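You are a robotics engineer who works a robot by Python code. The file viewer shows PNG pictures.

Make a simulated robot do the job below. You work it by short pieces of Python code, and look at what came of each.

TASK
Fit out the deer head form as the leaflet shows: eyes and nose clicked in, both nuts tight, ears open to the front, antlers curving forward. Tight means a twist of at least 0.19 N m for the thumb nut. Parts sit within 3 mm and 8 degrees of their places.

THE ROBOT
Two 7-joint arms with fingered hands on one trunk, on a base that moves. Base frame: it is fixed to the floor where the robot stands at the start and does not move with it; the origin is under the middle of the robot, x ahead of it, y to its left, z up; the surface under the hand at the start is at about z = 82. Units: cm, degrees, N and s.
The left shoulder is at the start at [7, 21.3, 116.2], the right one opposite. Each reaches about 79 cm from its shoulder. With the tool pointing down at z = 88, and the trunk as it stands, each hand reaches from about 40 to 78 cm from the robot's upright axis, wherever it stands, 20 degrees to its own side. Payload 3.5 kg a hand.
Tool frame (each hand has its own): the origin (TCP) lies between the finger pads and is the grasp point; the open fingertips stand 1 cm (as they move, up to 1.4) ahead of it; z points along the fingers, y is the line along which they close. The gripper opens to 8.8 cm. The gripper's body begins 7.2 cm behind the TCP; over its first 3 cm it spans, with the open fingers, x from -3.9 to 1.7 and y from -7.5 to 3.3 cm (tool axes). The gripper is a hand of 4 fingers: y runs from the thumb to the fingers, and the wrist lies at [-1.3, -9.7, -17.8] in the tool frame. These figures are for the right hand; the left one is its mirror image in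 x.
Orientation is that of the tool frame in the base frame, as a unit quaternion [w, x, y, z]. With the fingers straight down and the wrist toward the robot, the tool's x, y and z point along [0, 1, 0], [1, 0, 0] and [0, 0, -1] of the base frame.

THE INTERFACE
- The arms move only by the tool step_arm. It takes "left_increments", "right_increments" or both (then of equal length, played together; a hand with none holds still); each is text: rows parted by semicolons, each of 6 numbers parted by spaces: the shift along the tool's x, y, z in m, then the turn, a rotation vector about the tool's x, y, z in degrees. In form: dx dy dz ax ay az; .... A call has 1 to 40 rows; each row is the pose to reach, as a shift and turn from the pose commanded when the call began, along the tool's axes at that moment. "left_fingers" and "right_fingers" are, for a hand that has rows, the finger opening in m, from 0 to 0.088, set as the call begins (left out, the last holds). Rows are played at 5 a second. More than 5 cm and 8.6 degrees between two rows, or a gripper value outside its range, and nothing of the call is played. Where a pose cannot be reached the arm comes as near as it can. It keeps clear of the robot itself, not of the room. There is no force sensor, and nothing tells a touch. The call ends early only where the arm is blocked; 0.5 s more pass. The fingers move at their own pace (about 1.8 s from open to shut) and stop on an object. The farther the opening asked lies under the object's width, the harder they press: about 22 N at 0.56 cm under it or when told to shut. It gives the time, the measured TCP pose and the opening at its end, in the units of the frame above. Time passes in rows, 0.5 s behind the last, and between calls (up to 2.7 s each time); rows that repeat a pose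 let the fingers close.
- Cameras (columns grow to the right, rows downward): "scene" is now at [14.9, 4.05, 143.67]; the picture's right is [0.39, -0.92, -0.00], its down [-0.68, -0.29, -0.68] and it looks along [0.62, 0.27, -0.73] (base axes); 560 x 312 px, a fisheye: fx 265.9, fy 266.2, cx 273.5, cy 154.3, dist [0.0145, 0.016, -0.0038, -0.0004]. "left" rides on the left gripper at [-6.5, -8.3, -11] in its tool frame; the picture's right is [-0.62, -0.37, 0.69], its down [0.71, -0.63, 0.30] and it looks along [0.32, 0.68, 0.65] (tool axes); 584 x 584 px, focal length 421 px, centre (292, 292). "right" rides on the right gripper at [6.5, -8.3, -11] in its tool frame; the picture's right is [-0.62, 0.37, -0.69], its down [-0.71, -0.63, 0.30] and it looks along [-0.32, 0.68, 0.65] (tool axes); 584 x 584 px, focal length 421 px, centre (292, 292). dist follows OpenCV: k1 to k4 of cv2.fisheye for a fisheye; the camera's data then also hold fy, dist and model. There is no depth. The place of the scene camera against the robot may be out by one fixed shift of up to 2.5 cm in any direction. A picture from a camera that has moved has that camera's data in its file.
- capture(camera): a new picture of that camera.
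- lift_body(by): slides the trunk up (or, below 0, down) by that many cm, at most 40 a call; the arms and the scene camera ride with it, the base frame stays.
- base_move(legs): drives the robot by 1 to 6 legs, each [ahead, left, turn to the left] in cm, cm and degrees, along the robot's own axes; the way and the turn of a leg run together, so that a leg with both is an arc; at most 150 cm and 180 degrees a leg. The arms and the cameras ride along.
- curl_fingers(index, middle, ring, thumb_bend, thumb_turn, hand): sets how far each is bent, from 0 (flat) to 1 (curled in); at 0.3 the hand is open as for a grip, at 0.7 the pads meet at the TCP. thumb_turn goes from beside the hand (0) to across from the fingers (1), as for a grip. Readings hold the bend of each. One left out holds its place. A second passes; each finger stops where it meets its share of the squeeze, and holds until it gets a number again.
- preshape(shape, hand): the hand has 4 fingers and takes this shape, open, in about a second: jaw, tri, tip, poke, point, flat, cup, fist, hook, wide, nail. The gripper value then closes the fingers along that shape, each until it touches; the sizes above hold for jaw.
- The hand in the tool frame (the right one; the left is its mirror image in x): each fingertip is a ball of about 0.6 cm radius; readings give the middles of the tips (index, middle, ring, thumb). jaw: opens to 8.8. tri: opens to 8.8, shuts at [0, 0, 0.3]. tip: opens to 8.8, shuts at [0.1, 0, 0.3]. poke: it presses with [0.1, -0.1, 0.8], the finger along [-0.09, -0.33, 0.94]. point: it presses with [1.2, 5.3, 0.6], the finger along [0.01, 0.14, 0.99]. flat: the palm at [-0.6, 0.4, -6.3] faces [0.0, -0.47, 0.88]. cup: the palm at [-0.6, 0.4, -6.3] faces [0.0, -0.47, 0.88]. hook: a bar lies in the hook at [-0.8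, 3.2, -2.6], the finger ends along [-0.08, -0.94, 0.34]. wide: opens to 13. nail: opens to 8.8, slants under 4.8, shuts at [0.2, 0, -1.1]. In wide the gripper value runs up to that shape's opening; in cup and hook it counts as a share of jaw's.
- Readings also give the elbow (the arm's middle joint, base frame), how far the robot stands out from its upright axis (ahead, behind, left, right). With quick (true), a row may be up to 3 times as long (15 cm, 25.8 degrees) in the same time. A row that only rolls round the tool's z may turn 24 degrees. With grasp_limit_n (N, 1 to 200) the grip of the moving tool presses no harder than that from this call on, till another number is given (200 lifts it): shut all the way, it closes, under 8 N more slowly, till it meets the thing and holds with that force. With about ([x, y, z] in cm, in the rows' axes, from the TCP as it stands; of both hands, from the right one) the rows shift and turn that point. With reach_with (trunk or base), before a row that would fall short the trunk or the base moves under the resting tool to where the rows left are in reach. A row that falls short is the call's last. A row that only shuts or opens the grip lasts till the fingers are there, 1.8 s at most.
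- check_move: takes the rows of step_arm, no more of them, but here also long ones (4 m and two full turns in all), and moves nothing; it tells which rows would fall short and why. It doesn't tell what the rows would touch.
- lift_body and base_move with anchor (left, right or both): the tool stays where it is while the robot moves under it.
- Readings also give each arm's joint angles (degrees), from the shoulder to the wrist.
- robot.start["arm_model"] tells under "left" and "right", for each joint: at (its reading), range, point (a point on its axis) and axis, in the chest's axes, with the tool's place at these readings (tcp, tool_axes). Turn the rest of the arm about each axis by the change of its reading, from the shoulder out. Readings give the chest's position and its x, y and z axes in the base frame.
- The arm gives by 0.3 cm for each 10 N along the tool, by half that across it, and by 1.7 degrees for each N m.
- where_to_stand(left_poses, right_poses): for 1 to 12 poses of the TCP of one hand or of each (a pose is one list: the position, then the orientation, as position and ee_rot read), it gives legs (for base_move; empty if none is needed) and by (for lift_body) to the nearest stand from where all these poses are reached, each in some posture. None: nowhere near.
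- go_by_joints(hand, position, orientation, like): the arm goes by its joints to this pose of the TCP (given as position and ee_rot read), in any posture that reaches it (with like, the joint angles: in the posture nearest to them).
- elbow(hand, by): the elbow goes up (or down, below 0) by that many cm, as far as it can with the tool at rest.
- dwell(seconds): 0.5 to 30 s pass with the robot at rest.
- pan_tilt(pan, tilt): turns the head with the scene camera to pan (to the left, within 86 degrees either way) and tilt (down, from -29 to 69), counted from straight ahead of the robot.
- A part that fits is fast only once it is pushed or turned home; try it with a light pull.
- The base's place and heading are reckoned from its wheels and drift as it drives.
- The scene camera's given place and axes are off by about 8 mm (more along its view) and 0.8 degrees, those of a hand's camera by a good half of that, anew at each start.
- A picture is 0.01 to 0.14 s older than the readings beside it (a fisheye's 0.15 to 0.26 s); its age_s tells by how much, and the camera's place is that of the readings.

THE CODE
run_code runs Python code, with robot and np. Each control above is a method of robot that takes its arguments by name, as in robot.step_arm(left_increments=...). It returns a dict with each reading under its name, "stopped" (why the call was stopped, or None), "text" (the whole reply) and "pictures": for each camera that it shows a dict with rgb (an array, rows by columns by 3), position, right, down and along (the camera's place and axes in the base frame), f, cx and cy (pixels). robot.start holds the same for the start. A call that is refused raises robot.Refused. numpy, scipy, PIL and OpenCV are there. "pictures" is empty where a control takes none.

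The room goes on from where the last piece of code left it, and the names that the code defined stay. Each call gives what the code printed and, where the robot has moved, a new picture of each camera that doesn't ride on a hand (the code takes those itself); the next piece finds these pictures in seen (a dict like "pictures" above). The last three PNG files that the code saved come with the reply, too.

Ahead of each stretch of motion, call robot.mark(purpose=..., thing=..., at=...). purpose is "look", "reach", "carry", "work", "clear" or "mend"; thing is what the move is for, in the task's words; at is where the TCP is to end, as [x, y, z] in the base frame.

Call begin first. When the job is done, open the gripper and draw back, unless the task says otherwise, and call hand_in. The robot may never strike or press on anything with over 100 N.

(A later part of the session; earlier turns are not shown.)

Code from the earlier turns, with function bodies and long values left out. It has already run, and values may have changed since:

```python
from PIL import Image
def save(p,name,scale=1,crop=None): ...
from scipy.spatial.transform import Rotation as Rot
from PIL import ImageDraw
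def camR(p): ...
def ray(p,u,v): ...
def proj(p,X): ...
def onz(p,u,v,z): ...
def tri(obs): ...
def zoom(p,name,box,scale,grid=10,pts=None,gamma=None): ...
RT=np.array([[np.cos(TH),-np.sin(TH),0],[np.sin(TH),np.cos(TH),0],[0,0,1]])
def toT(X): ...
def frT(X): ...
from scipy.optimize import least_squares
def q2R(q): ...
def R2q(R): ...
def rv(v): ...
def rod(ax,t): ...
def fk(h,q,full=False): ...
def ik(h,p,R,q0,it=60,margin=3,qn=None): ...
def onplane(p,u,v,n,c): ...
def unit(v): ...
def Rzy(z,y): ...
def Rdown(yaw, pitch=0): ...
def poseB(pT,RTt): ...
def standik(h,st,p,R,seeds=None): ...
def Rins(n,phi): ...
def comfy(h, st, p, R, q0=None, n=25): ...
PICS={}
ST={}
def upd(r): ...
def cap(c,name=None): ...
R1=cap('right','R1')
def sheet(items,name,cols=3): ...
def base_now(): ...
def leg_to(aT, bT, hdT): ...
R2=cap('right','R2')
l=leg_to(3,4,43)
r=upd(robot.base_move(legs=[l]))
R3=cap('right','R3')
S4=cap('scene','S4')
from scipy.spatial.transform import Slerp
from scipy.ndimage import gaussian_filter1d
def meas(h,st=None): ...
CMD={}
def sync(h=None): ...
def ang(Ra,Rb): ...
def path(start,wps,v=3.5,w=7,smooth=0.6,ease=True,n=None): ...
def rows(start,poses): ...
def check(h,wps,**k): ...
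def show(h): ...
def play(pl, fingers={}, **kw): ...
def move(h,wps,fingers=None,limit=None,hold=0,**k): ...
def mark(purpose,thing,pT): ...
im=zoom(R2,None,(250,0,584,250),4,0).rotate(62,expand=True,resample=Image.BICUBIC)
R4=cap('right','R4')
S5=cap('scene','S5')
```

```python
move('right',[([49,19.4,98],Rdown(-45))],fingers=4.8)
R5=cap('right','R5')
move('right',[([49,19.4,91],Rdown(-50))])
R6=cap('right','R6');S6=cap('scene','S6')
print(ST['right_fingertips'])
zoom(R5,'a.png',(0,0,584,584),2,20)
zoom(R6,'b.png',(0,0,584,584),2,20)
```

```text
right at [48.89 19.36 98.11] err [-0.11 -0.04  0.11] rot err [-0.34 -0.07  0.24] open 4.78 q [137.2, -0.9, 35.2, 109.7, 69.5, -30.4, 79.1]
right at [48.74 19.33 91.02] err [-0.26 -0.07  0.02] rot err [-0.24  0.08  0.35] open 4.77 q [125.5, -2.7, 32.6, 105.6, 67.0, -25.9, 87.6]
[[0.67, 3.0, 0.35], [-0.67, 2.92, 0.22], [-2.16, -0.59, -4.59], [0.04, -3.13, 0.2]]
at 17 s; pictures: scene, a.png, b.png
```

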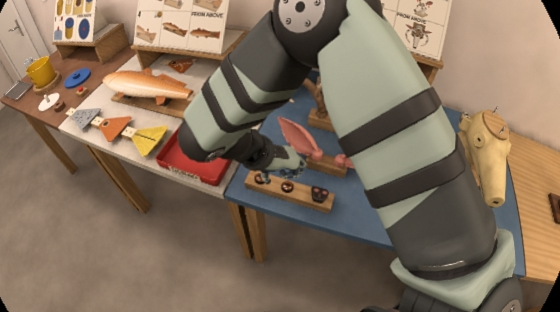

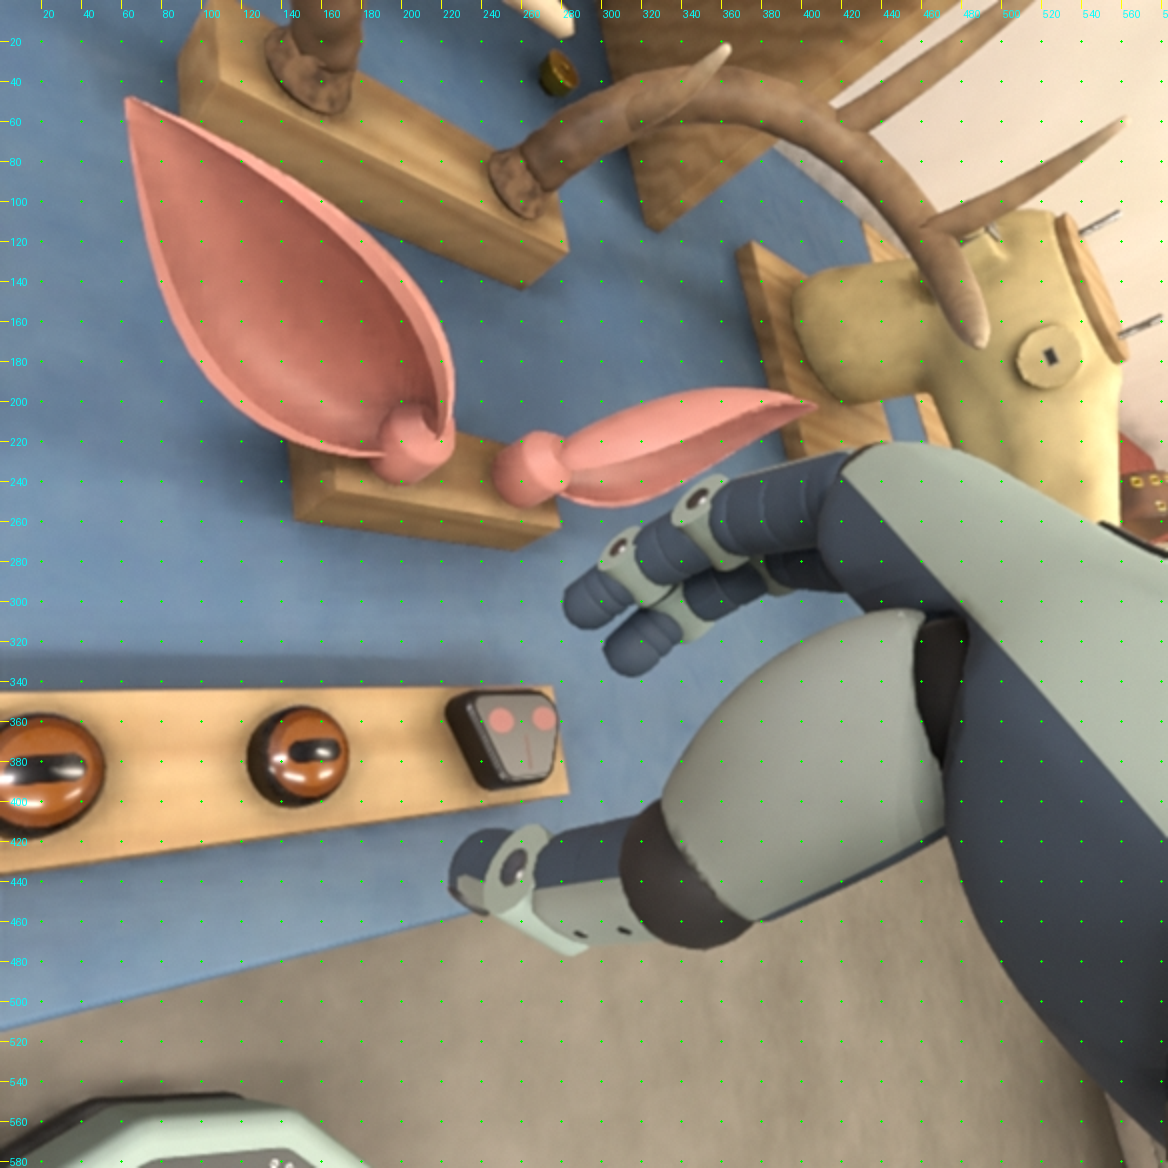

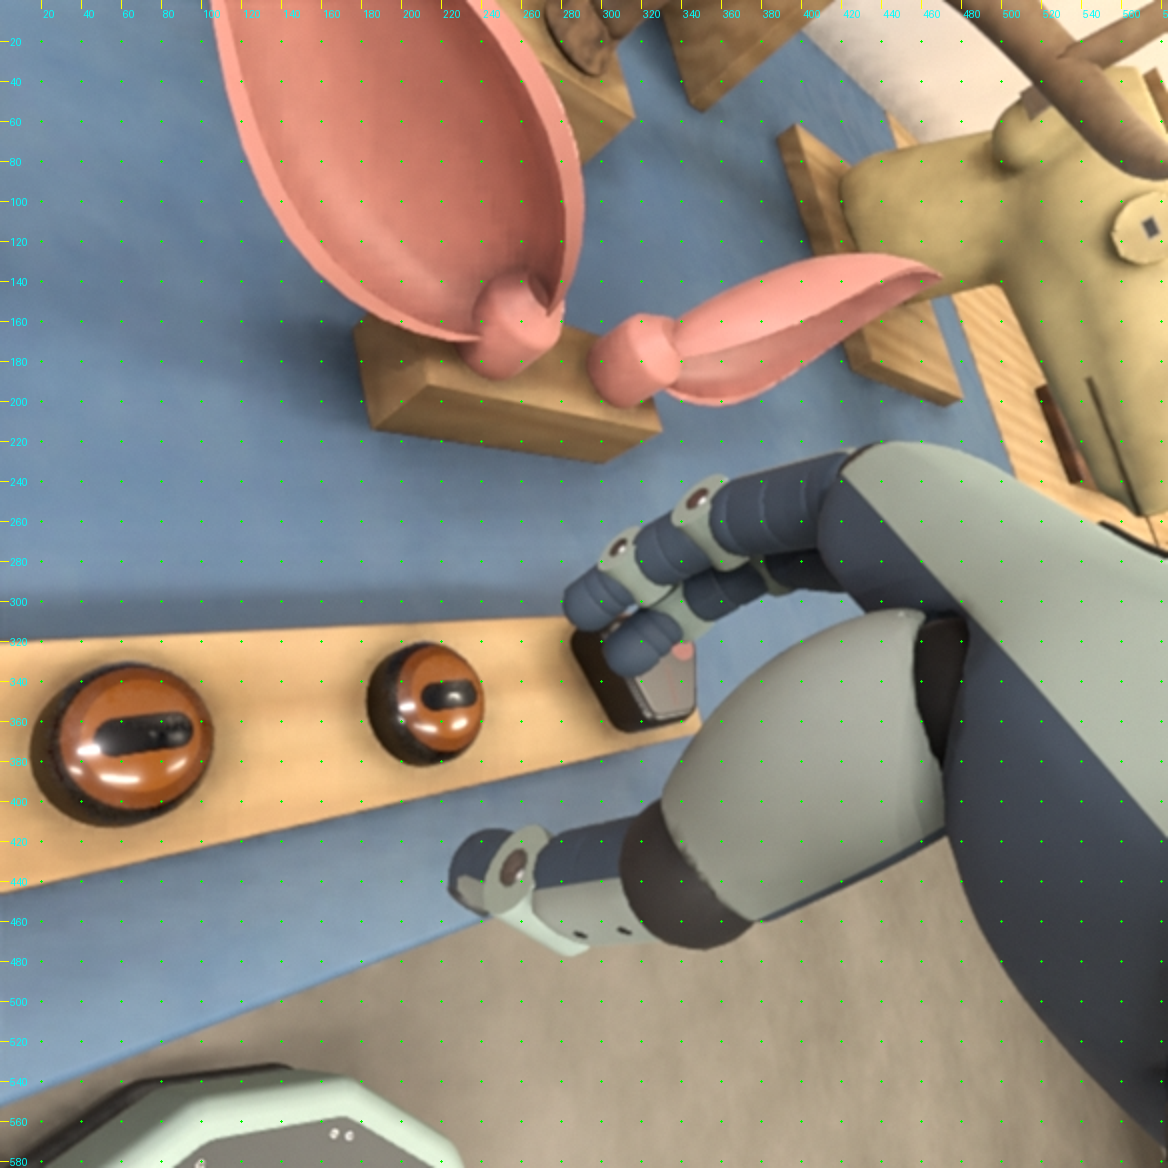

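```python
OBS={}
def ob(f,**k):
    OBS.setdefault(f,{}).update({a:tuple(b) for a,b in k.items()})
ob('earLtip',R4=(127.5,177),R5=(62.5,48),L0=(376,367),S0=(171,146),S2=(78.5,177.3),S4=(277,116))
ob('earRtip',R5=(408,203),R6=(470,137),L0=(508.5,101),S0=(284.5,149),S2=(185,135.5),S4=(393,148.5))
ob('antLbrow',R3=(155,442),R4=(270.5,123.5),L0=(311,253))
ob('antRbrow',R2=(47,220),R4=(360.5,209),R5=(362.5,23.5),L0=(362.5,147))
ob('antRg2',R2=(167.5,249),R4=(504.5,203.5),L0=(325.5,7.5))
ob('antRg3',R2=(62,319),R5=(562.5,60))
ob('nosL',R4=(183,418.5),R5=(250,359.5),S0=(219,205.7),S2=(146.3,215.7),S4=(315.5,189.5))
ob('nosR',R4=(202.5,426.5),R5=(271,359),S0=(227.3,206.2),S2=(154,212.5),S4=(324.3,192))
ob('skHB',R2=(137,138),R3=(265.8,415),R4=(242,82.5),L0=(282,245.5))
ob('skHF',R2=(91,150),R3=(223,432.5),S0=(227.7,109.6))
ob('pedR',R2=(137.7,158.5),R4=(266,106),L0=(294.5,225))
ob('pedL',R2=(105.8,111),R3=(248.7,396))
ob('nut1',R1=(6.5,52),R2=(165,285),R4=(329,203))
ob('nut2',R1=(111.2,151),R2=(226.4,379.6),S0=(326,110.3),S2=(214.8,85.5),S4=(425.5,116))
ob('sockL',R1=(73.6,250),R5=(524.5,177.5),R6=(574.5,113),S0=(371,118),S2=(258,77.2))
ob('studBt',R1=(217.8,207.6),R2=(339,559),R5=(559,106),S2=(261.5,39))
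ob('studFt',R1=(168.3,262.2),R5=(580,158),S2=(274,52))
ob('baseBL',R2=(214,429.5),R5=(376,120),R6=(398,61),L0=(439,31),S0=(339.3,120.3),S2=(230.5,90.5),S4=(437.5,130.5))
ob('baseFL',R2=(78,547.5),R6=(435,184),L0=(563,11),S0=(347,161.5),S2=(251.3,125.3))
ob('baseFR',R1=(116,392),R6=(481,199))
ob('tabBR',R0=(173,71),R1=(297.5,283),R2=(368,524),S2=(288,52))
ob('eblkBR',R4=(217,419.5),R5=(276,342.5),S0=(239.5,205),S2=(164.5,207.3),S4=(335,193.5))
ob('eblkFR',R4=(205.5,466),R5=(284,396),S0=(239,220))
ob('earblkFRt',R4=(249,360),R5=(279,263),R6=(330,214),L0=(531,229))
ob('earblkFLb',R4=(147,321.5),R5=(146.5,259),R6=(185.5,213),L0=(497,327))
ob('earblkFRb',R4=(232,365),R5=(256,274.5),R6=(301,231),L0=(541,240))
ob('antblkFRt',R4=(298,262),R5=(283,124),R6=(316.5,58.5),L0=(428,180))
ob('antblkFRb',R4=(280,272),R5=(260,143.5),L0=(439,192))
ob('legRFL',R1=(11,136),R2=(145.5,365),R5=(322,108),R6=(344.5,51),L0=(423,107))
ob('shelfRt',R2=(296,326),R4=(521,205))
def vsheet(lst,name,r=10,sc=9,cols=8,pred=None):
    W=2*r*sc;S=Image.new('RGB',(W*cols,W*((len(lst)+cols-1)//cols)))
    for k,(f,pn) in enumerate(lst):
        u,v=OBS[f][pn] if pn in OBS.get(f,{}) else pred(f,pn)
        im=zoom(PICS[pn],None,(round(u)-r,round(v)-r,round(u)+r,round(v)+r),sc,0,[(u,v)])
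        d=ImageDraw.Draw(im);d.text((2,2),f'{f} {pn} {u:.1f},{v:.1f}',fill=(0,255,0));d.rectangle([0,0,W,W],outline=(0,0,0))
        S.paste(im,((k%cols)*W,(k//cols)*W))
    S.save(name)
lst=[(f,p) for f in OBS for p in OBS[f] if p[0]!='S']
print(len(lst))
vsheet(lst[:48],'a.png');vsheet(lst[48:],'b.png')
sheet([(R4,100,398,30,8,10,None),(R5,149,378,30,8,10,None),(R6,212,351,34,7,10,None),(R6,60,371,48,5,10,None),(R6,310,315,40,6,10,None),(R6,255,435,40,6,10,None)],'c.png')
```

```text
88
at 17 s; pictures: a.png, b.png, c.png
```

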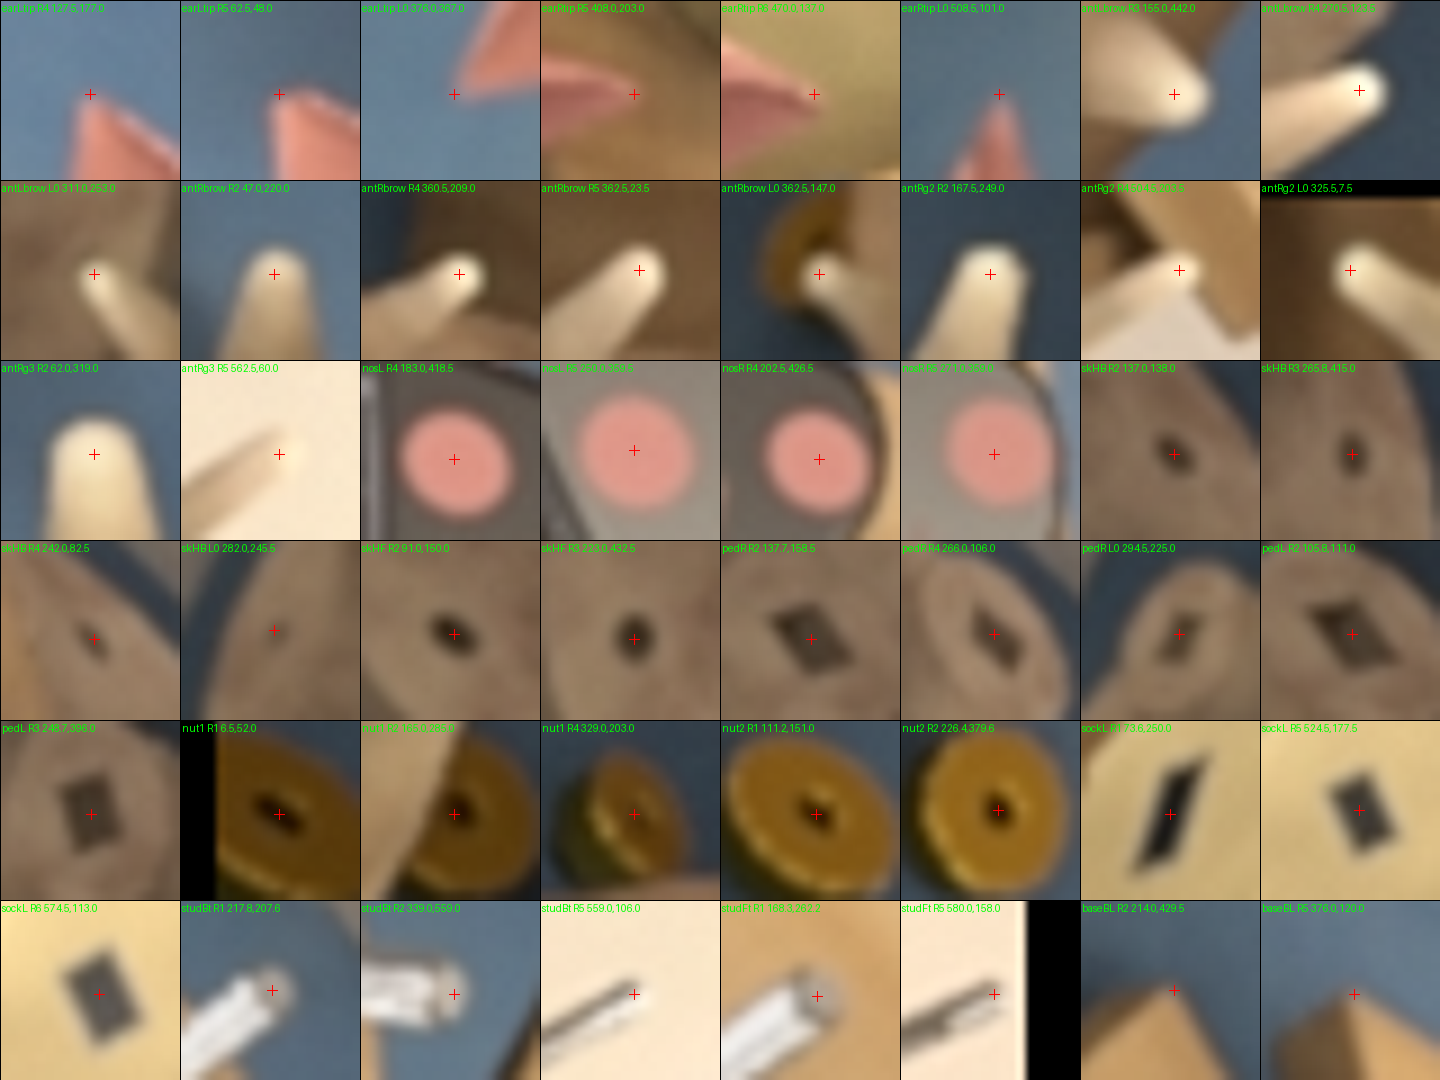

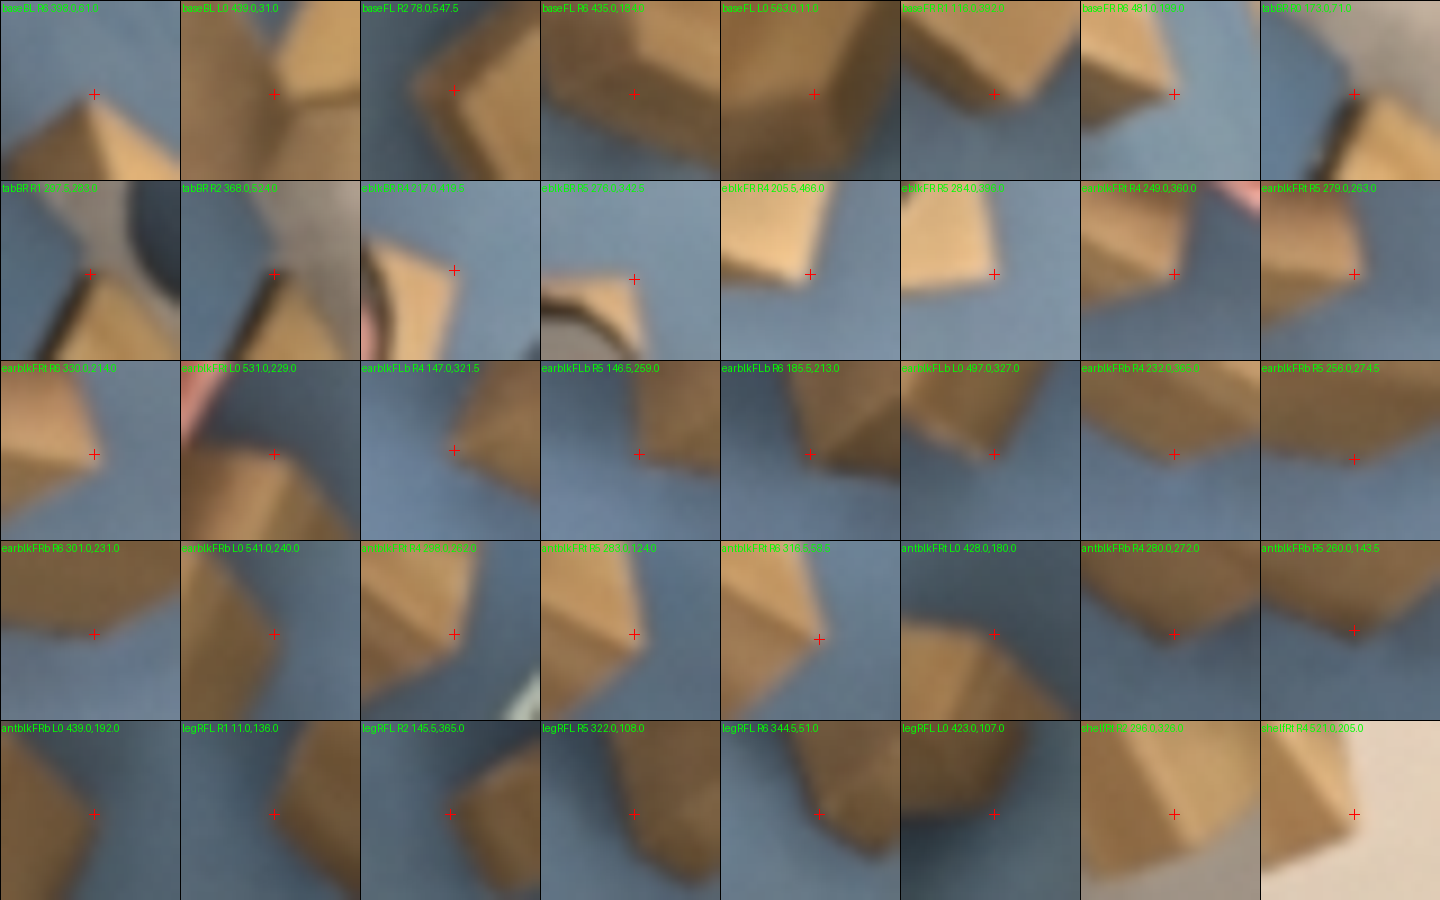

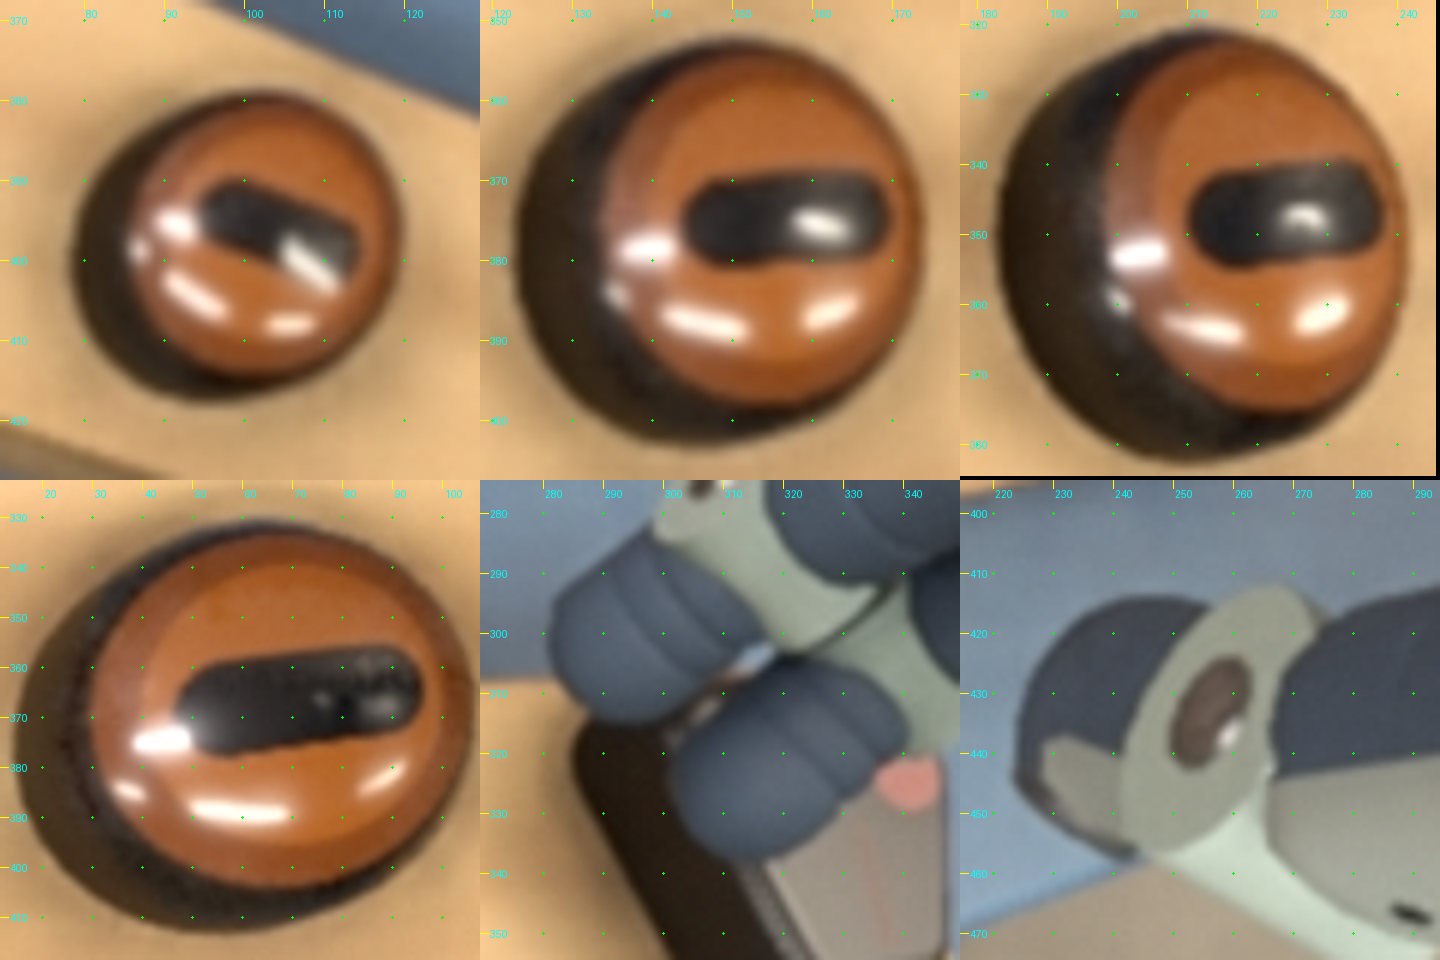

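```python
ob('baseFL',R2=(79,547.7),R6=(435,180));del OBS['baseFL']['L0']
ob('baseFR',R1=(119,392.5));ob('baseBL',L0=(440,31),R6=(397.5,61.3))
ob('antblkFRt',R4=(298,264),R5=(284,125.5),R6=(317.3,59),L0=(427,180));ob('earblkFRt',R4=(249,361),R5=(280,263.5),R6=(331,215),L0=(532.5,229))
ob('shelfRt',R2=(298,330),R4=(521.3,207));ob('eblkFR',R4=(205,467),R5=(284.3,396.7));ob('earblkFLb',R5=(146.5,259.7),R6=(185.7,214))
ob('nosL',R4=(183.2,418.8),R5=(250.3,359.7));ob('nosR',R4=(202.5,426.7),R5=(271.7,358.8))
ob('pup2',R4=(104.5,396.2),R5=(156.8,374.8),R6=(224,347))
STAND={'S0':0,'L0':0,'R0':0,'R1':1,'S2':1,'R2':2,'S3':2}
CUR=3
for k in PICS: STAND.setdefault(k,CUR)
_cap=cap
def cap(c,name=None):
    p=_cap(c,name)
    if name: STAND[name]=CUR
    p['stand']=CUR
    return p
CAL={c:np.zeros(6) for c in('left','right','scene')};CAL['shift']=np.zeros(3)
SD={};PD={};PT={};SIG={};DROP=set()
def orth(R): u,_,vt=np.linalg.svd(R);return u@vt
def camT(p,cal=None,sd=None,pd=None,shift=None):
    # corrected camera in the table frame of the present stand
    if '_R' not in p: p['_R']=RT.T@orth(camR(p));p['_p']=toT(p['position']);p['_c']=toT(p['st']['chest position']);p['_cR']=RT.T@orth(np.array(p['st']['chest axes']).T)
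    R,o=p['_R'],p['_p'];cal=CAL[p['cam']] if cal is None else cal
    if pd is not None: o=o+pd[:3];R=rv(pd[3:])@R
    o=o+R@cal[:3];R=R@rv(cal[3:])
    if p['cam']=='scene': o=o+p['_cR']@(CAL['shift'] if shift is None else shift)
    if sd is not None:
        Rs=rv(sd[3:]);c=np.array([40,0,90.]);o=Rs@(o-c)+c+sd[:3];R=Rs@R
    q={k:p[k] for k in p if k in('f','cx','cy','fy','dist','model','rgb')};q.update(position=o,right=R[:,0],down=R[:,1],along=R[:,2]);return q
def C(n):
    p=PICS[n];s=STAND[n];return camT(p,sd=None if s==CUR else SD.get(s),pd=PD.get(n))
from scipy.sparse import lil_matrix
def BA(verbose=True,extra=None,pn=(0.06,0.12)):
    feats=[f for f in OBS if len([p for p in OBS[f] if p not in DROP])>=2]
    pics=sorted({p for f in feats for p in OBS[f] if p not in DROP});stands=sorted({STAND[p] for p in pics}-{CUR})
    idx={};x0=[];pri=[]
    def add(k,v,s): idx[k]=slice(len(x0),len(x0)+len(v));x0.extend(v);pri.extend(s)
    for c in('left','right'): add(('c',c),CAL[c],[.3,.3,.4,.35,.35,.35])
    add(('c','scene'),CAL['scene'],[.6,.6,1,.6,.6,.6]);add('shift',CAL['shift'],[1.2]*3)
    for s in stands: add(('s',s),SD.get(s,np.zeros(6)),[2,2,.15,.15,.15,2])
    for p in pics: add(('p',p),PD.get(p,np.zeros(6)),[pn[0]]*3+[pn[1]]*3 if p[0]!='S' else [.2]*3+[.3]*3)
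    for f in feats: add(('f',f),PT[f] if f in PT else tri([(C(p),*OBS[f][p]) for p in OBS[f] if p not in DROP])[0],[np.inf]*3)
    x0=np.array(x0,float);pri=np.array(pri);np_=np.isfinite(pri).sum()
    by={p:[f for f in feats if p in OBS[f]] for p in pics}
    uv={p:np.array([OBS[f][p] for f in by[p]]) for p in pics};sg={p:np.array([SIG.get(f,0.6) for f in by[p]])[:,None] for p in pics}
    fi={p:np.array([np.arange(idx[('f',f)].start,idx[('f',f)].stop) for f in by[p]]) for p in pics}
    def res(x):
        out=[x[:np_]/pri[:np_]]
        for p in pics:
            c=camT(PICS[p],x[idx[('c',PICS[p]['cam'])]],x[idx[('s',STAND[p])]] if STAND[p]!=CUR else None,x[idx[('p',p)]],x[idx['shift']])
            out.append(((np.atleast_2d(proj(c,x[fi[p]]))-uv[p])/sg[p]).ravel())
        if extra: out.append(extra(lambda k:x[idx[k]]))
        return np.concatenate(out)
    r0=res(x0);Sp=lil_matrix((len(r0),len(x0)),dtype=int)
    for i in range(np_): Sp[i,i]=1
    k=np_
    for p in pics:
        n=2*len(by[p])
        for key in [('c',PICS[p]['cam']),('p',p)]+([('s',STAND[p])] if STAND[p]!=CUR else [])+(['shift'] if p[0]=='S' else []): Sp[k:k+n,idx[key]]=1
        for j,f in enumerate(by[p]): Sp[k+2*j:k+2*j+2,idx[('f',f)]]=1
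        k+=n
    if extra: Sp[k:,:21]=1
    from scipy.optimize._numdiff import approx_derivative,group_columns
    Sp=Sp.tocsc();gr=group_columns(Sp);x=x0.copy()
    for it in range(12):
        r=res(x);J=approx_derivative(res,x,method='2-point',abs_step=1e-5,sparsity=(Sp,gr),f0=r).toarray()
        w=np.ones(len(r));w[np_:]=1/np.sqrt(1+(r[np_:]/2.5)**2)
        H=(J*w[:,None]).T@(J*w[:,None])+1e-6*np.eye(len(x));dx=-np.linalg.solve(H,(J*w[:,None]).T@(r*w));x+=dx
        if np.abs(dx).max()<2e-3: break
    sdv=np.sqrt(np.diag(np.linalg.inv(H)));r=res(x)
    for c in('left','right','scene'): CAL[c]=x[idx[('c',c)]]
    CAL['shift']=x[idx['shift']]
    for s in stands: SD[s]=x[idx[('s',s)]]
    for p in pics: PD[p]=x[idx[('p',p)]]
    global PSD;PSD={}
    for f in feats: PT[f]=x[idx[('f',f)]];PSD[f]=sdv[idx[('f',f)]]
    print('rms',np.sqrt(np.mean(r[np_:]**2)),'prior rms',np.sqrt(np.mean(r[:np_]**2)),'it',it)
    k=np_
    for p in pics:
        for j,f in enumerate(by[p]):
            e=r[k:k+2]*SIG.get(f,0.6);k+=2
            if np.linalg.norm(e)>1.8: print('  outlier',f,p,e)
    for c in('left','right'): print(c,CAL[c],'+-',sdv[idx[('c',c)]])
    if verbose:
        print('scene',CAL['scene'],CAL['shift'])
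        for s in stands: print('stand',s,SD[s])
        for f in feats: print(f,PT[f],PSD[f])
BA()
```

```text
rms 0.6139580406843365 prior rms 0.4459950135965048 it 5
  outlier legRFL R5 [0.11 3.86]
left [ 0.28  0.07 -0.05  0.01  0.19  0.31] +- [0.25 0.25 0.3  0.24 0.21 0.22]
right [-0.08  0.01 -0.93 -0.31 -0.09  0.35] +- [0.19 0.15 0.19 0.21 0.15 0.18]
scene [ 0.3  -0.13  1.53  0.19 -0.42 -0.45] [ 0.15 -0.73 -1.29]
stand 0 [ 0.45 -0.95  0.02 -0.01 -0.06 -1.16]
stand 1 [ 0.31 -0.81  0.03  0.08  0.01 -0.43]
stand 2 [ 0.01  0.04 -0.02 -0.01 -0.02 -0.51]
earLtip [63.72 25.05 94.05] [0.15 0.12 0.31]
earRtip [63.38 -4.94 93.8 ] [0.19 0.21 0.3 ]
antLbrow [76.47 16.76 97.56] [0.17 0.17 0.32]
antRbrow [76.07  2.95 97.67] [0.19 0.21 0.3 ]
antRg2 [ 75.66  -4.83 110.07] [0.21 0.24 0.29]
antRg3 [ 68.63  -5.9  108.27] [0.2  0.23 0.28]
nosL [50.83 10.95 86.52] [0.15 0.16 0.32]
nosR [50.79  8.86 86.49] [0.15 0.17 0.31]
skHB [101.29  15.89  83.1 ] [0.33 0.26 0.43]
skHF [93.27 15.08 83.26] [0.3  0.24 0.45]
pedR [97.71 11.95 85.25] [0.3  0.26 0.41]
pedL [96.87 19.01 85.46] [0.35 0.25 0.47]
nut1 [92.47 -5.01 83.44] [0.26 0.3  0.4 ]
nut2 [ 93.22 -20.49  83.46] [0.33 0.35 0.44]
sockL [ 69.3  -27.5   99.49] [0.28 0.32 0.32]
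studBt [ 78.61 -32.97 105.13] [0.31 0.35 0.33]
studFt [ 70.61 -32.82 105.1 ] [0.3  0.34 0.32]
baseBL [ 87.5  -24.6   83.56] [0.29 0.36 0.39]
baseFL [ 68.75 -24.12  83.32] [0.26 0.3  0.37]
baseFR [ 68.49 -41.23  83.37] [0.34 0.39 0.4 ]
tabBR [104.36 -56.27  81.77] [0.54 0.59 0.59]
eblkBR [52.41  6.31 84.57] [0.16 0.18 0.32]
eblkFR [48.02  6.17 84.32] [0.17 0.2  0.33]
earblkFRt [59.46  4.54 85.02] [0.16 0.19 0.32]
earblkFLb [59.74 15.51 81.79] [0.14 0.16 0.35]
earblkFRb [59.6   4.48 81.69] [0.17 0.2  0.34]
antblkFRt [74.96  0.8  85.64] [0.21 0.23 0.34]
antblkFRb [75.36  0.63 81.69] [0.25 0.26 0.4 ]
legRFL [ 85.07 -12.71  81.9 ] [0.24 0.3  0.38]
shelfRt [ 83.91 -14.76 108.8 ] [0.26 0.3  0.31]
pup2 [50.48 17.78 85.75] [0.13 0.15 0.33]
at 17 s; pictures: none, as the robot has not moved
```

```python
del OBS['legRFL']['R5']
def toolcam(p,cal=None):
    h=p['cam'];t,Rt=meas(h,p['st']);c=camT(p,cal)
    q=dict(c);q['position']=Rt.T@(c['position']-t)
    for k in('right','down','along'): q[k]=Rt.T@c[k]
    return q
for n in('R0','R1','R2','R3','R4','R5','R6'):
    q=toolcam(PICS[n],np.zeros(6));print(n,q['position'],np.round(q['along'],4),np.round(q['right'],4))
def sphere_outline(c,X,r,n=24):
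    d=unit(np.array(X)-c['position']);u=unit(np.cross(d,[0.3,0.5,0.8]));v=np.cross(d,u);t=np.linspace(0,2*np.pi,n,endpoint=False)
    return proj(c,np.array(X)+r*(np.outer(np.cos(t),u)+np.outer(np.sin(t),v)))
def overlay(p,name,box,scale,sets,grid=0,gamma=None):
    im=zoom(p,None,box,scale,grid,gamma=gamma);d=ImageDraw.Draw(im);cols=[(255,0,0),(0,255,0),(0,255,255),(255,255,0),(255,0,255),(255,255,255)]
    for k,s in enumerate(sets):
        for u,v in np.atleast_2d(s):
            X=(u-int(box[0])+.5)*scale;Y=(v-int(box[1])+.5)*scale;d.ellipse([X-1.5,Y-1.5,X+1.5,Y+1.5],fill=cols[k%6])
    if name: im.save(name)
    return im
def hcat(ims,name,cols=None):
    cols=cols or len(ims);w=max(i.width for i in ims);h=max(i.height for i in ims)
    S=Image.new('RGB',(w*cols,h*((len(ims)+cols-1)//cols)))
    for k,i in enumerate(ims): S.paste(i,((k%cols)*w,(k//cols)*h))
    S.save(name)
ims=[]
for n in('R1','R6'):
    p=PICS[n];tips=p['st']['right_fingertips']
    ims.append(overlay(p,None,(180,240,380,540),4,[np.vstack([sphere_outline(toolcam(p,np.zeros(6)),t,0.6) for t in tips]),np.vstack([sphere_outline(toolcam(p),t,0.6) for t in tips])]))
hcat(ims,'a.png')
```

```text
R0 [  6.32  -8.38 -10.84] [-0.32  0.69  0.65] [-0.62  0.37 -0.69]
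R1 [  6.51  -8.47 -10.98] [-0.33  0.68  0.65] [-0.62  0.37 -0.69]
R2 [  6.38  -8.21 -11.05] [-0.32  0.68  0.65] [-0.62  0.37 -0.69]
R3 [  6.52  -8.36 -10.92] [-0.32  0.68  0.65] [-0.62  0.37 -0.69]
R4 [  6.52  -8.34 -10.94] [-0.33  0.68  0.65] [-0.62  0.37 -0.69]
R5 [  6.43  -8.18 -10.99] [-0.32  0.68  0.66] [-0.62  0.37 -0.69]
R6 [  6.57  -8.18 -10.94] [-0.32  0.68  0.65] [-0.62  0.37 -0.69]
at 17 s; pictures: a.png
```

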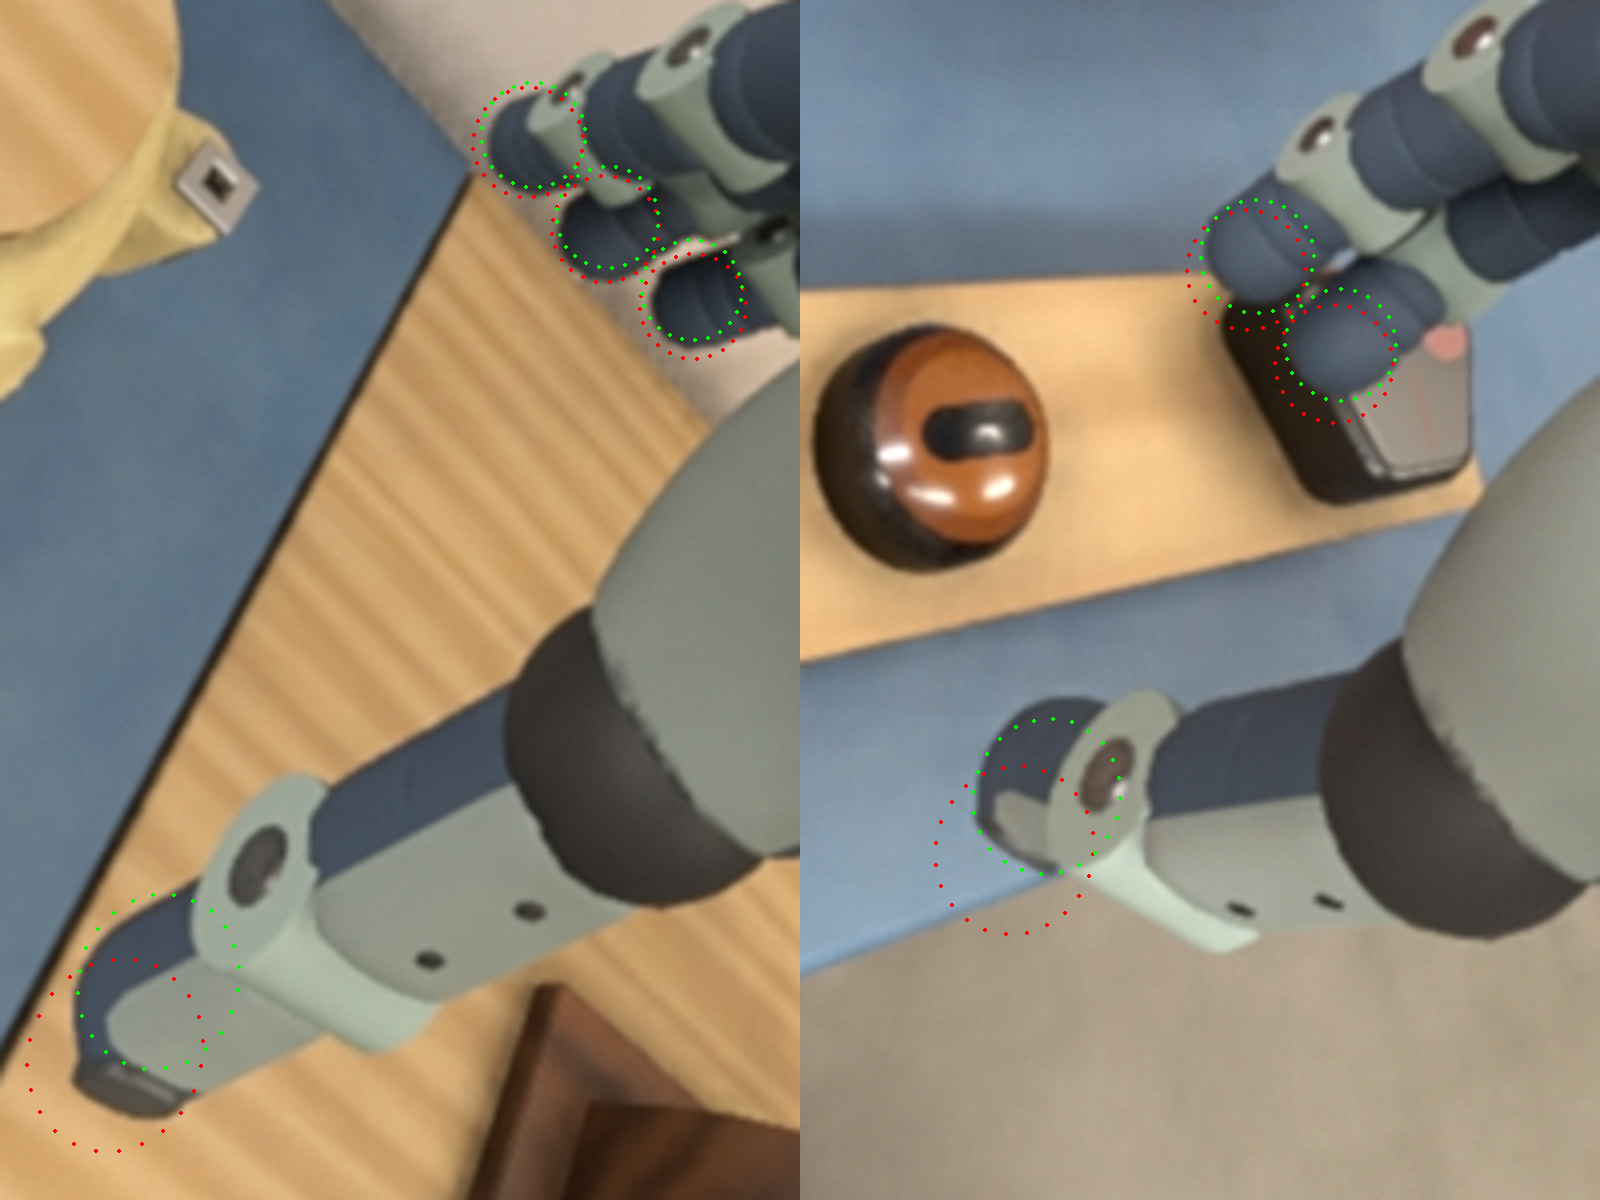

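```python
def circ(c,n,r,N=40):
    n=unit(n);u=unit(np.cross(n,[0.3,0.5,0.1]));v=np.cross(n,u);t=np.linspace(0,2*np.pi,N,endpoint=False)
    return np.array(c,float)+r*(np.outer(np.cos(t),u)+np.outer(np.sin(t),v))
def fit_circle_h(obs,c0,r0):
    # horizontal circle from edge points in pictures
    def res(x):
        o=[]
        for n,pts in obs:
            cc=proj(C(n),circ(x[:3],[0,0,1],x[3],360))
            for p in pts:
                d=np.linalg.norm(cc-p,axis=1);i=d.argmin();t=unit(cc[(i+1)%360]-cc[i-1]);o.append(np.cross(t,np.array(p)-cc[i]))
        return np.array(o)
    s=least_squares(res,np.r_[c0,r0]);return s.x,np.sqrt(np.mean(s.fun**2))
ob('pup1',R6=(71.5,366.5),R4=(12,361),R5=(19,383.5))
print(tri([(C(n),*OBS['pup1'][n]) for n in OBS['pup1']]))
e=PT['pup2']
ims=[]
for n,(u,v),r,s in(('R4',(100,398),30,8),('R5',(149,378),30,8),('R6',(212,351),40,6)):
    ims.append(overlay(PICS[n],None,(u-r,v-r,u+r,v+r),s,[proj(C(n),circ([e[0],e[1],z],[0,0,1],rr)) for z,rr in((84.45,1.4),(85.1,1.4),(85.4,1.22))]))
hcat(ims,'a.png')
for n,pp in(('R6',[(210,348.5),(238,346.5)]),('R5',[(144,375.5),(169.5,374)]),('R6',[(46.5,369),(96,364)])):
    a,b=[onz(C(n),*p,85.7) for p in pp];print(n,a,b,np.degrees(np.arctan2((a-b)[1],(a-b)[0])))
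for n,pp in(('R6',[(0,319.5),(280,307.5)]),('R5',[(0,345),(276,342.5)]),('R5',[(0,435.5),(284.3,396.7)]),('R6',[(0,444),(340,368)])):
    a,b=[onz(C(n),*p,84.45) for p in pp];print(n,a,b,np.degrees(np.arctan2((a-b)[1],(a-b)[0])))
```

```text
(array([50.65, 24.81, 85.54]), array([0.06, 0.04, 0.08]))
R6 [50.52 18.59 85.7 ] [50.4  16.89 85.7 ] 86.24610535030524
R5 [50.52 18.54 85.7 ] [50.47 16.88 85.7 ] 88.33977842298225
R6 [50.66 25.64 85.7 ] [50.58 23.92 85.7 ] 87.27262035597478
R6 [52.91 26.59 84.45] [52.57 11.93 84.45] 88.66074035436829
R5 [52.87 25.43 84.45] [52.43  6.16 84.45] 88.68866109150731
R5 [48.43 25.45 84.45] [47.99  6.28 84.45] 88.68300999965739
R6 [48.5  26.99 84.45] [48.06  7.65 84.45] 88.68093935825448
at 17 s; pictures: a.png
```

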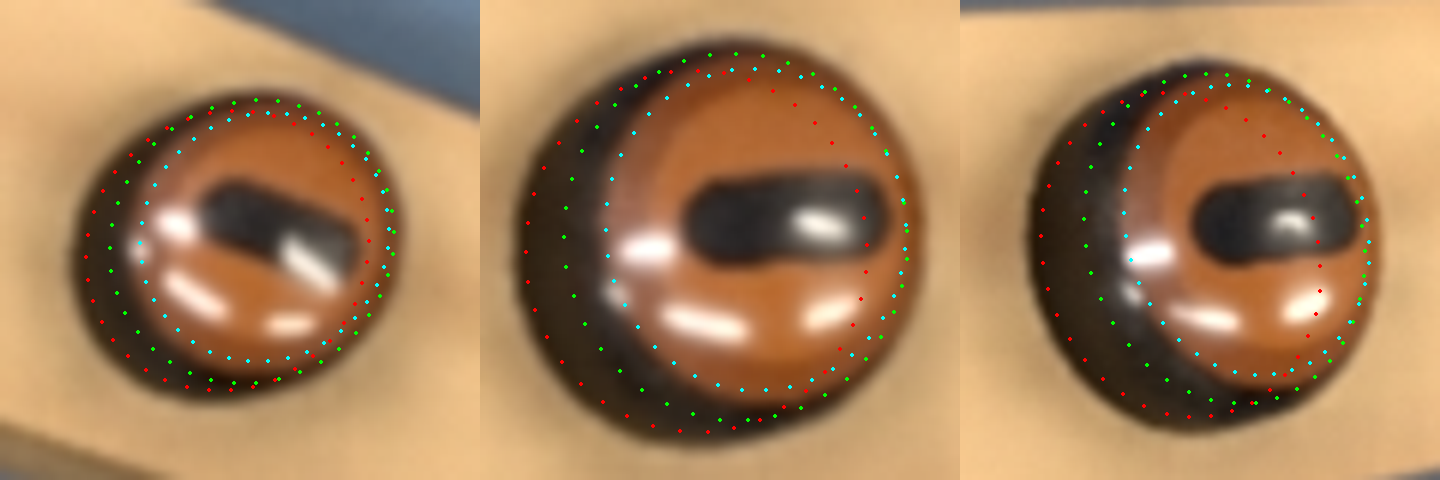

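```python
mark('reach','eye',[50.47,17.75,85.35])
move('right',[([50.55,17.8,88.0],Rdown(-50)),([50.6,17.8,86.0],Rdown(-50))],v=2.0)
R7=cap('right','R7')
print(ST['right_fingertips'])
q=toolcam(R7)
overlay(R7,'a.png',(170,260,400,490),5,[proj(C('R7'),circ([50.47,17.75,z],[0,0,1],rr)) for z,rr in((84.4,1.5),(85.0,1.5))]+[np.vstack([sphere_outline(q,t,0.6) for t in ST['right_fingertips']])],grid=10)
zoom(R7,'b.png',(0,0,584,584),2,20)
```

```text
right at [50.63 17.79 86.06] err [ 0.03 -0.01  0.06] rot err [-0.11 -0.02  0.51] open 4.77 q [118.2, -1.4, 28.2, 103.5, 63.8, -19.1, 88.6]
[[0.67, 3.0, 0.35], [-0.67, 2.92, 0.22], [-2.16, -0.59, -4.59], [0.04, -3.13, 0.2]]
at 18 s; pictures: scene, a.png, b.png
```

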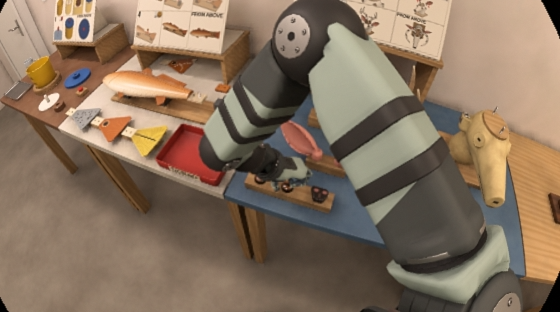

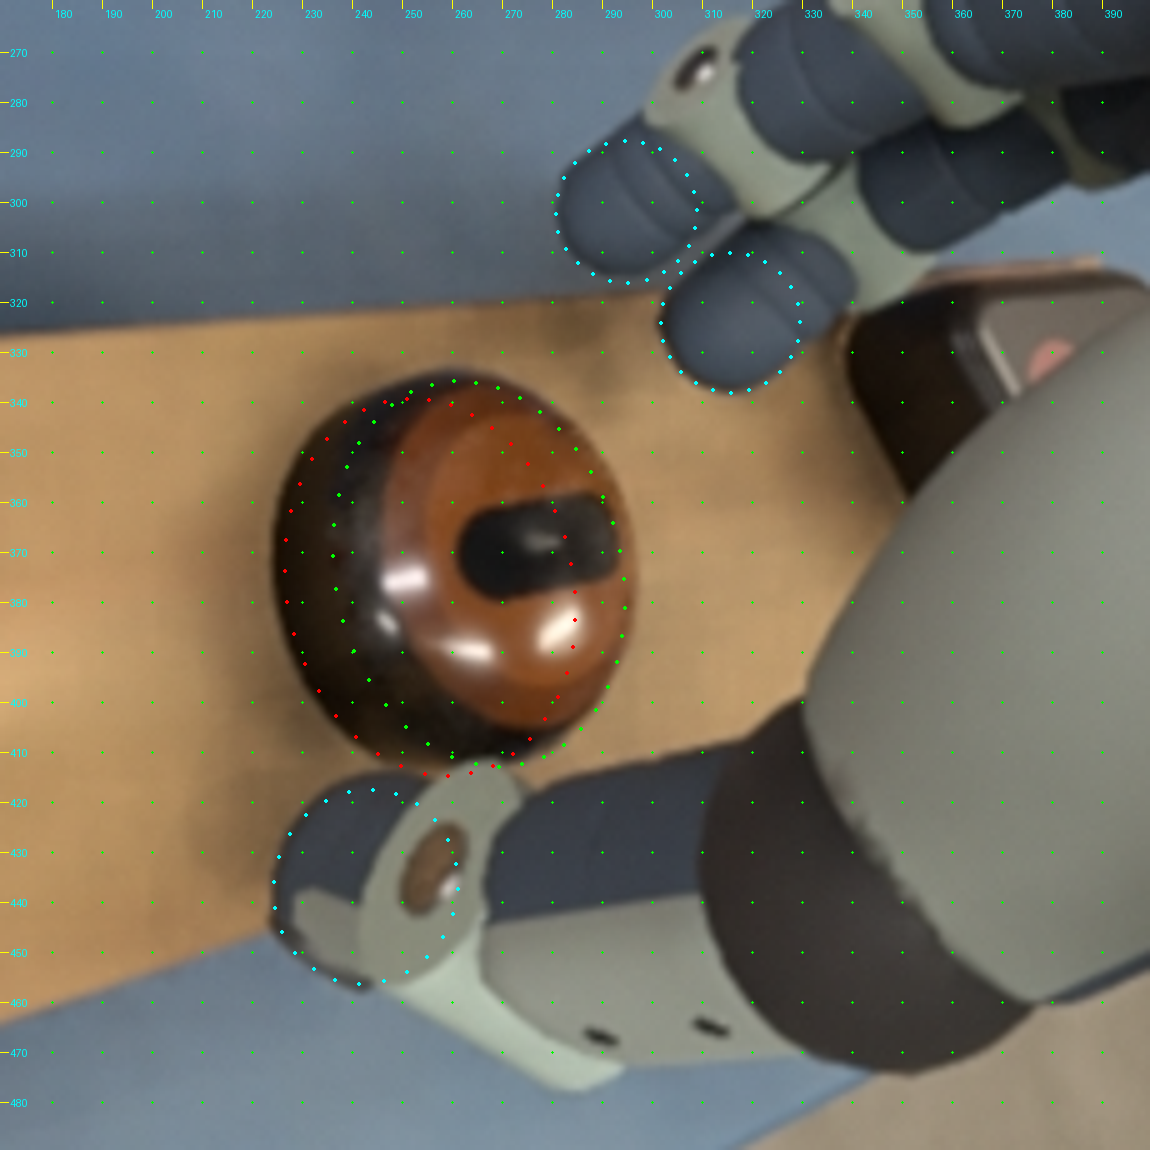

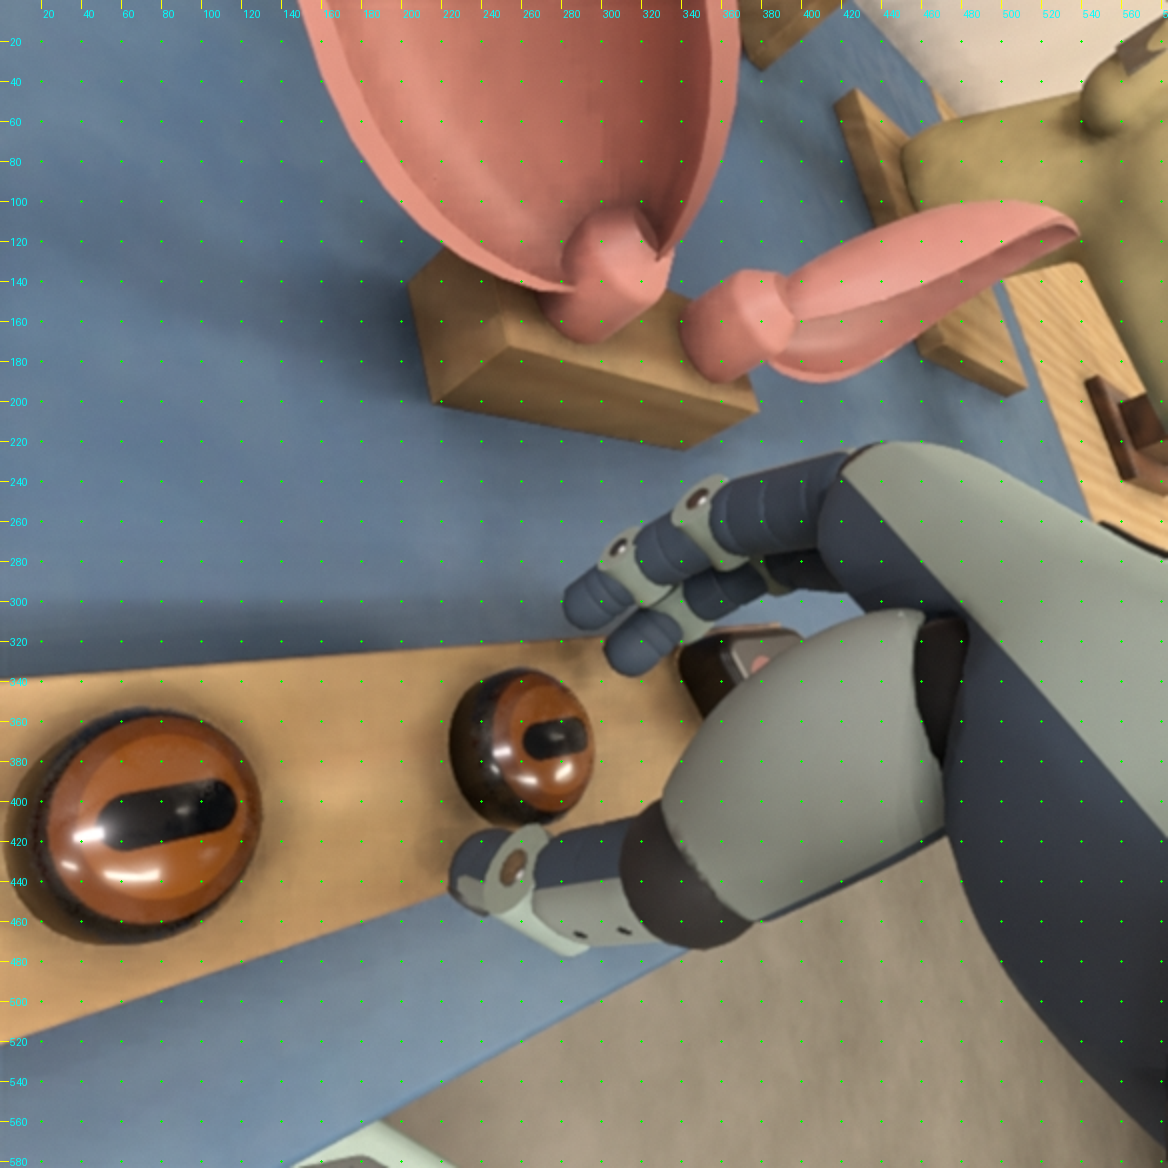

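```python
move('right',[([50.55,17.78,85.25],Rdown(-50))],v=1.0)
move('right',[CMD['right']],fingers=0,limit=15)
print(ST['right_fingertips'],ST['right_bend'])
R8=cap('right','R8')
def handview(n,name='a.png',box=(190,280,380,470),s=6,sets=[],gamma=None):
    p=PICS[n];q=toolcam(p)
    return overlay(p,name,box,s,list(sets)+[np.vstack([sphere_outline(q,t,0.6) for t in p['st'][p['cam']+'_fingertips']])],grid=10,gamma=gamma)
handview('R8',sets=[proj(C('R8'),circ([50.47,17.75,z],[0,0,1],rr)) for z,rr in((84.4,1.55),(85.0,1.55))])
```

```text
right at [50.54 17.64 85.48] err [-0.01 -0.14  0.23] rot err [0.   0.   0.35] open 4.79 q [117.2, -1.6, 28.0, 103.2, 63.6, -18.6, 89.0]
right at [50.49 17.81 85.61] err [-0.06  0.03  0.36] rot err [0.11 0.02 0.51] open 3.89 q [117.3, -1.6, 28.1, 103.1, 63.6, -18.6, 89.0]
[[0.78, 2.61, 0.4], [-0.89, 2.28, 0.29], [-2.16, -0.59, -4.59], [0.07, -2.69, 0.3]] [0.52, 0.55, 0.95, 0.51, 1.0]
at 19 s; pictures: scene, a.png
```

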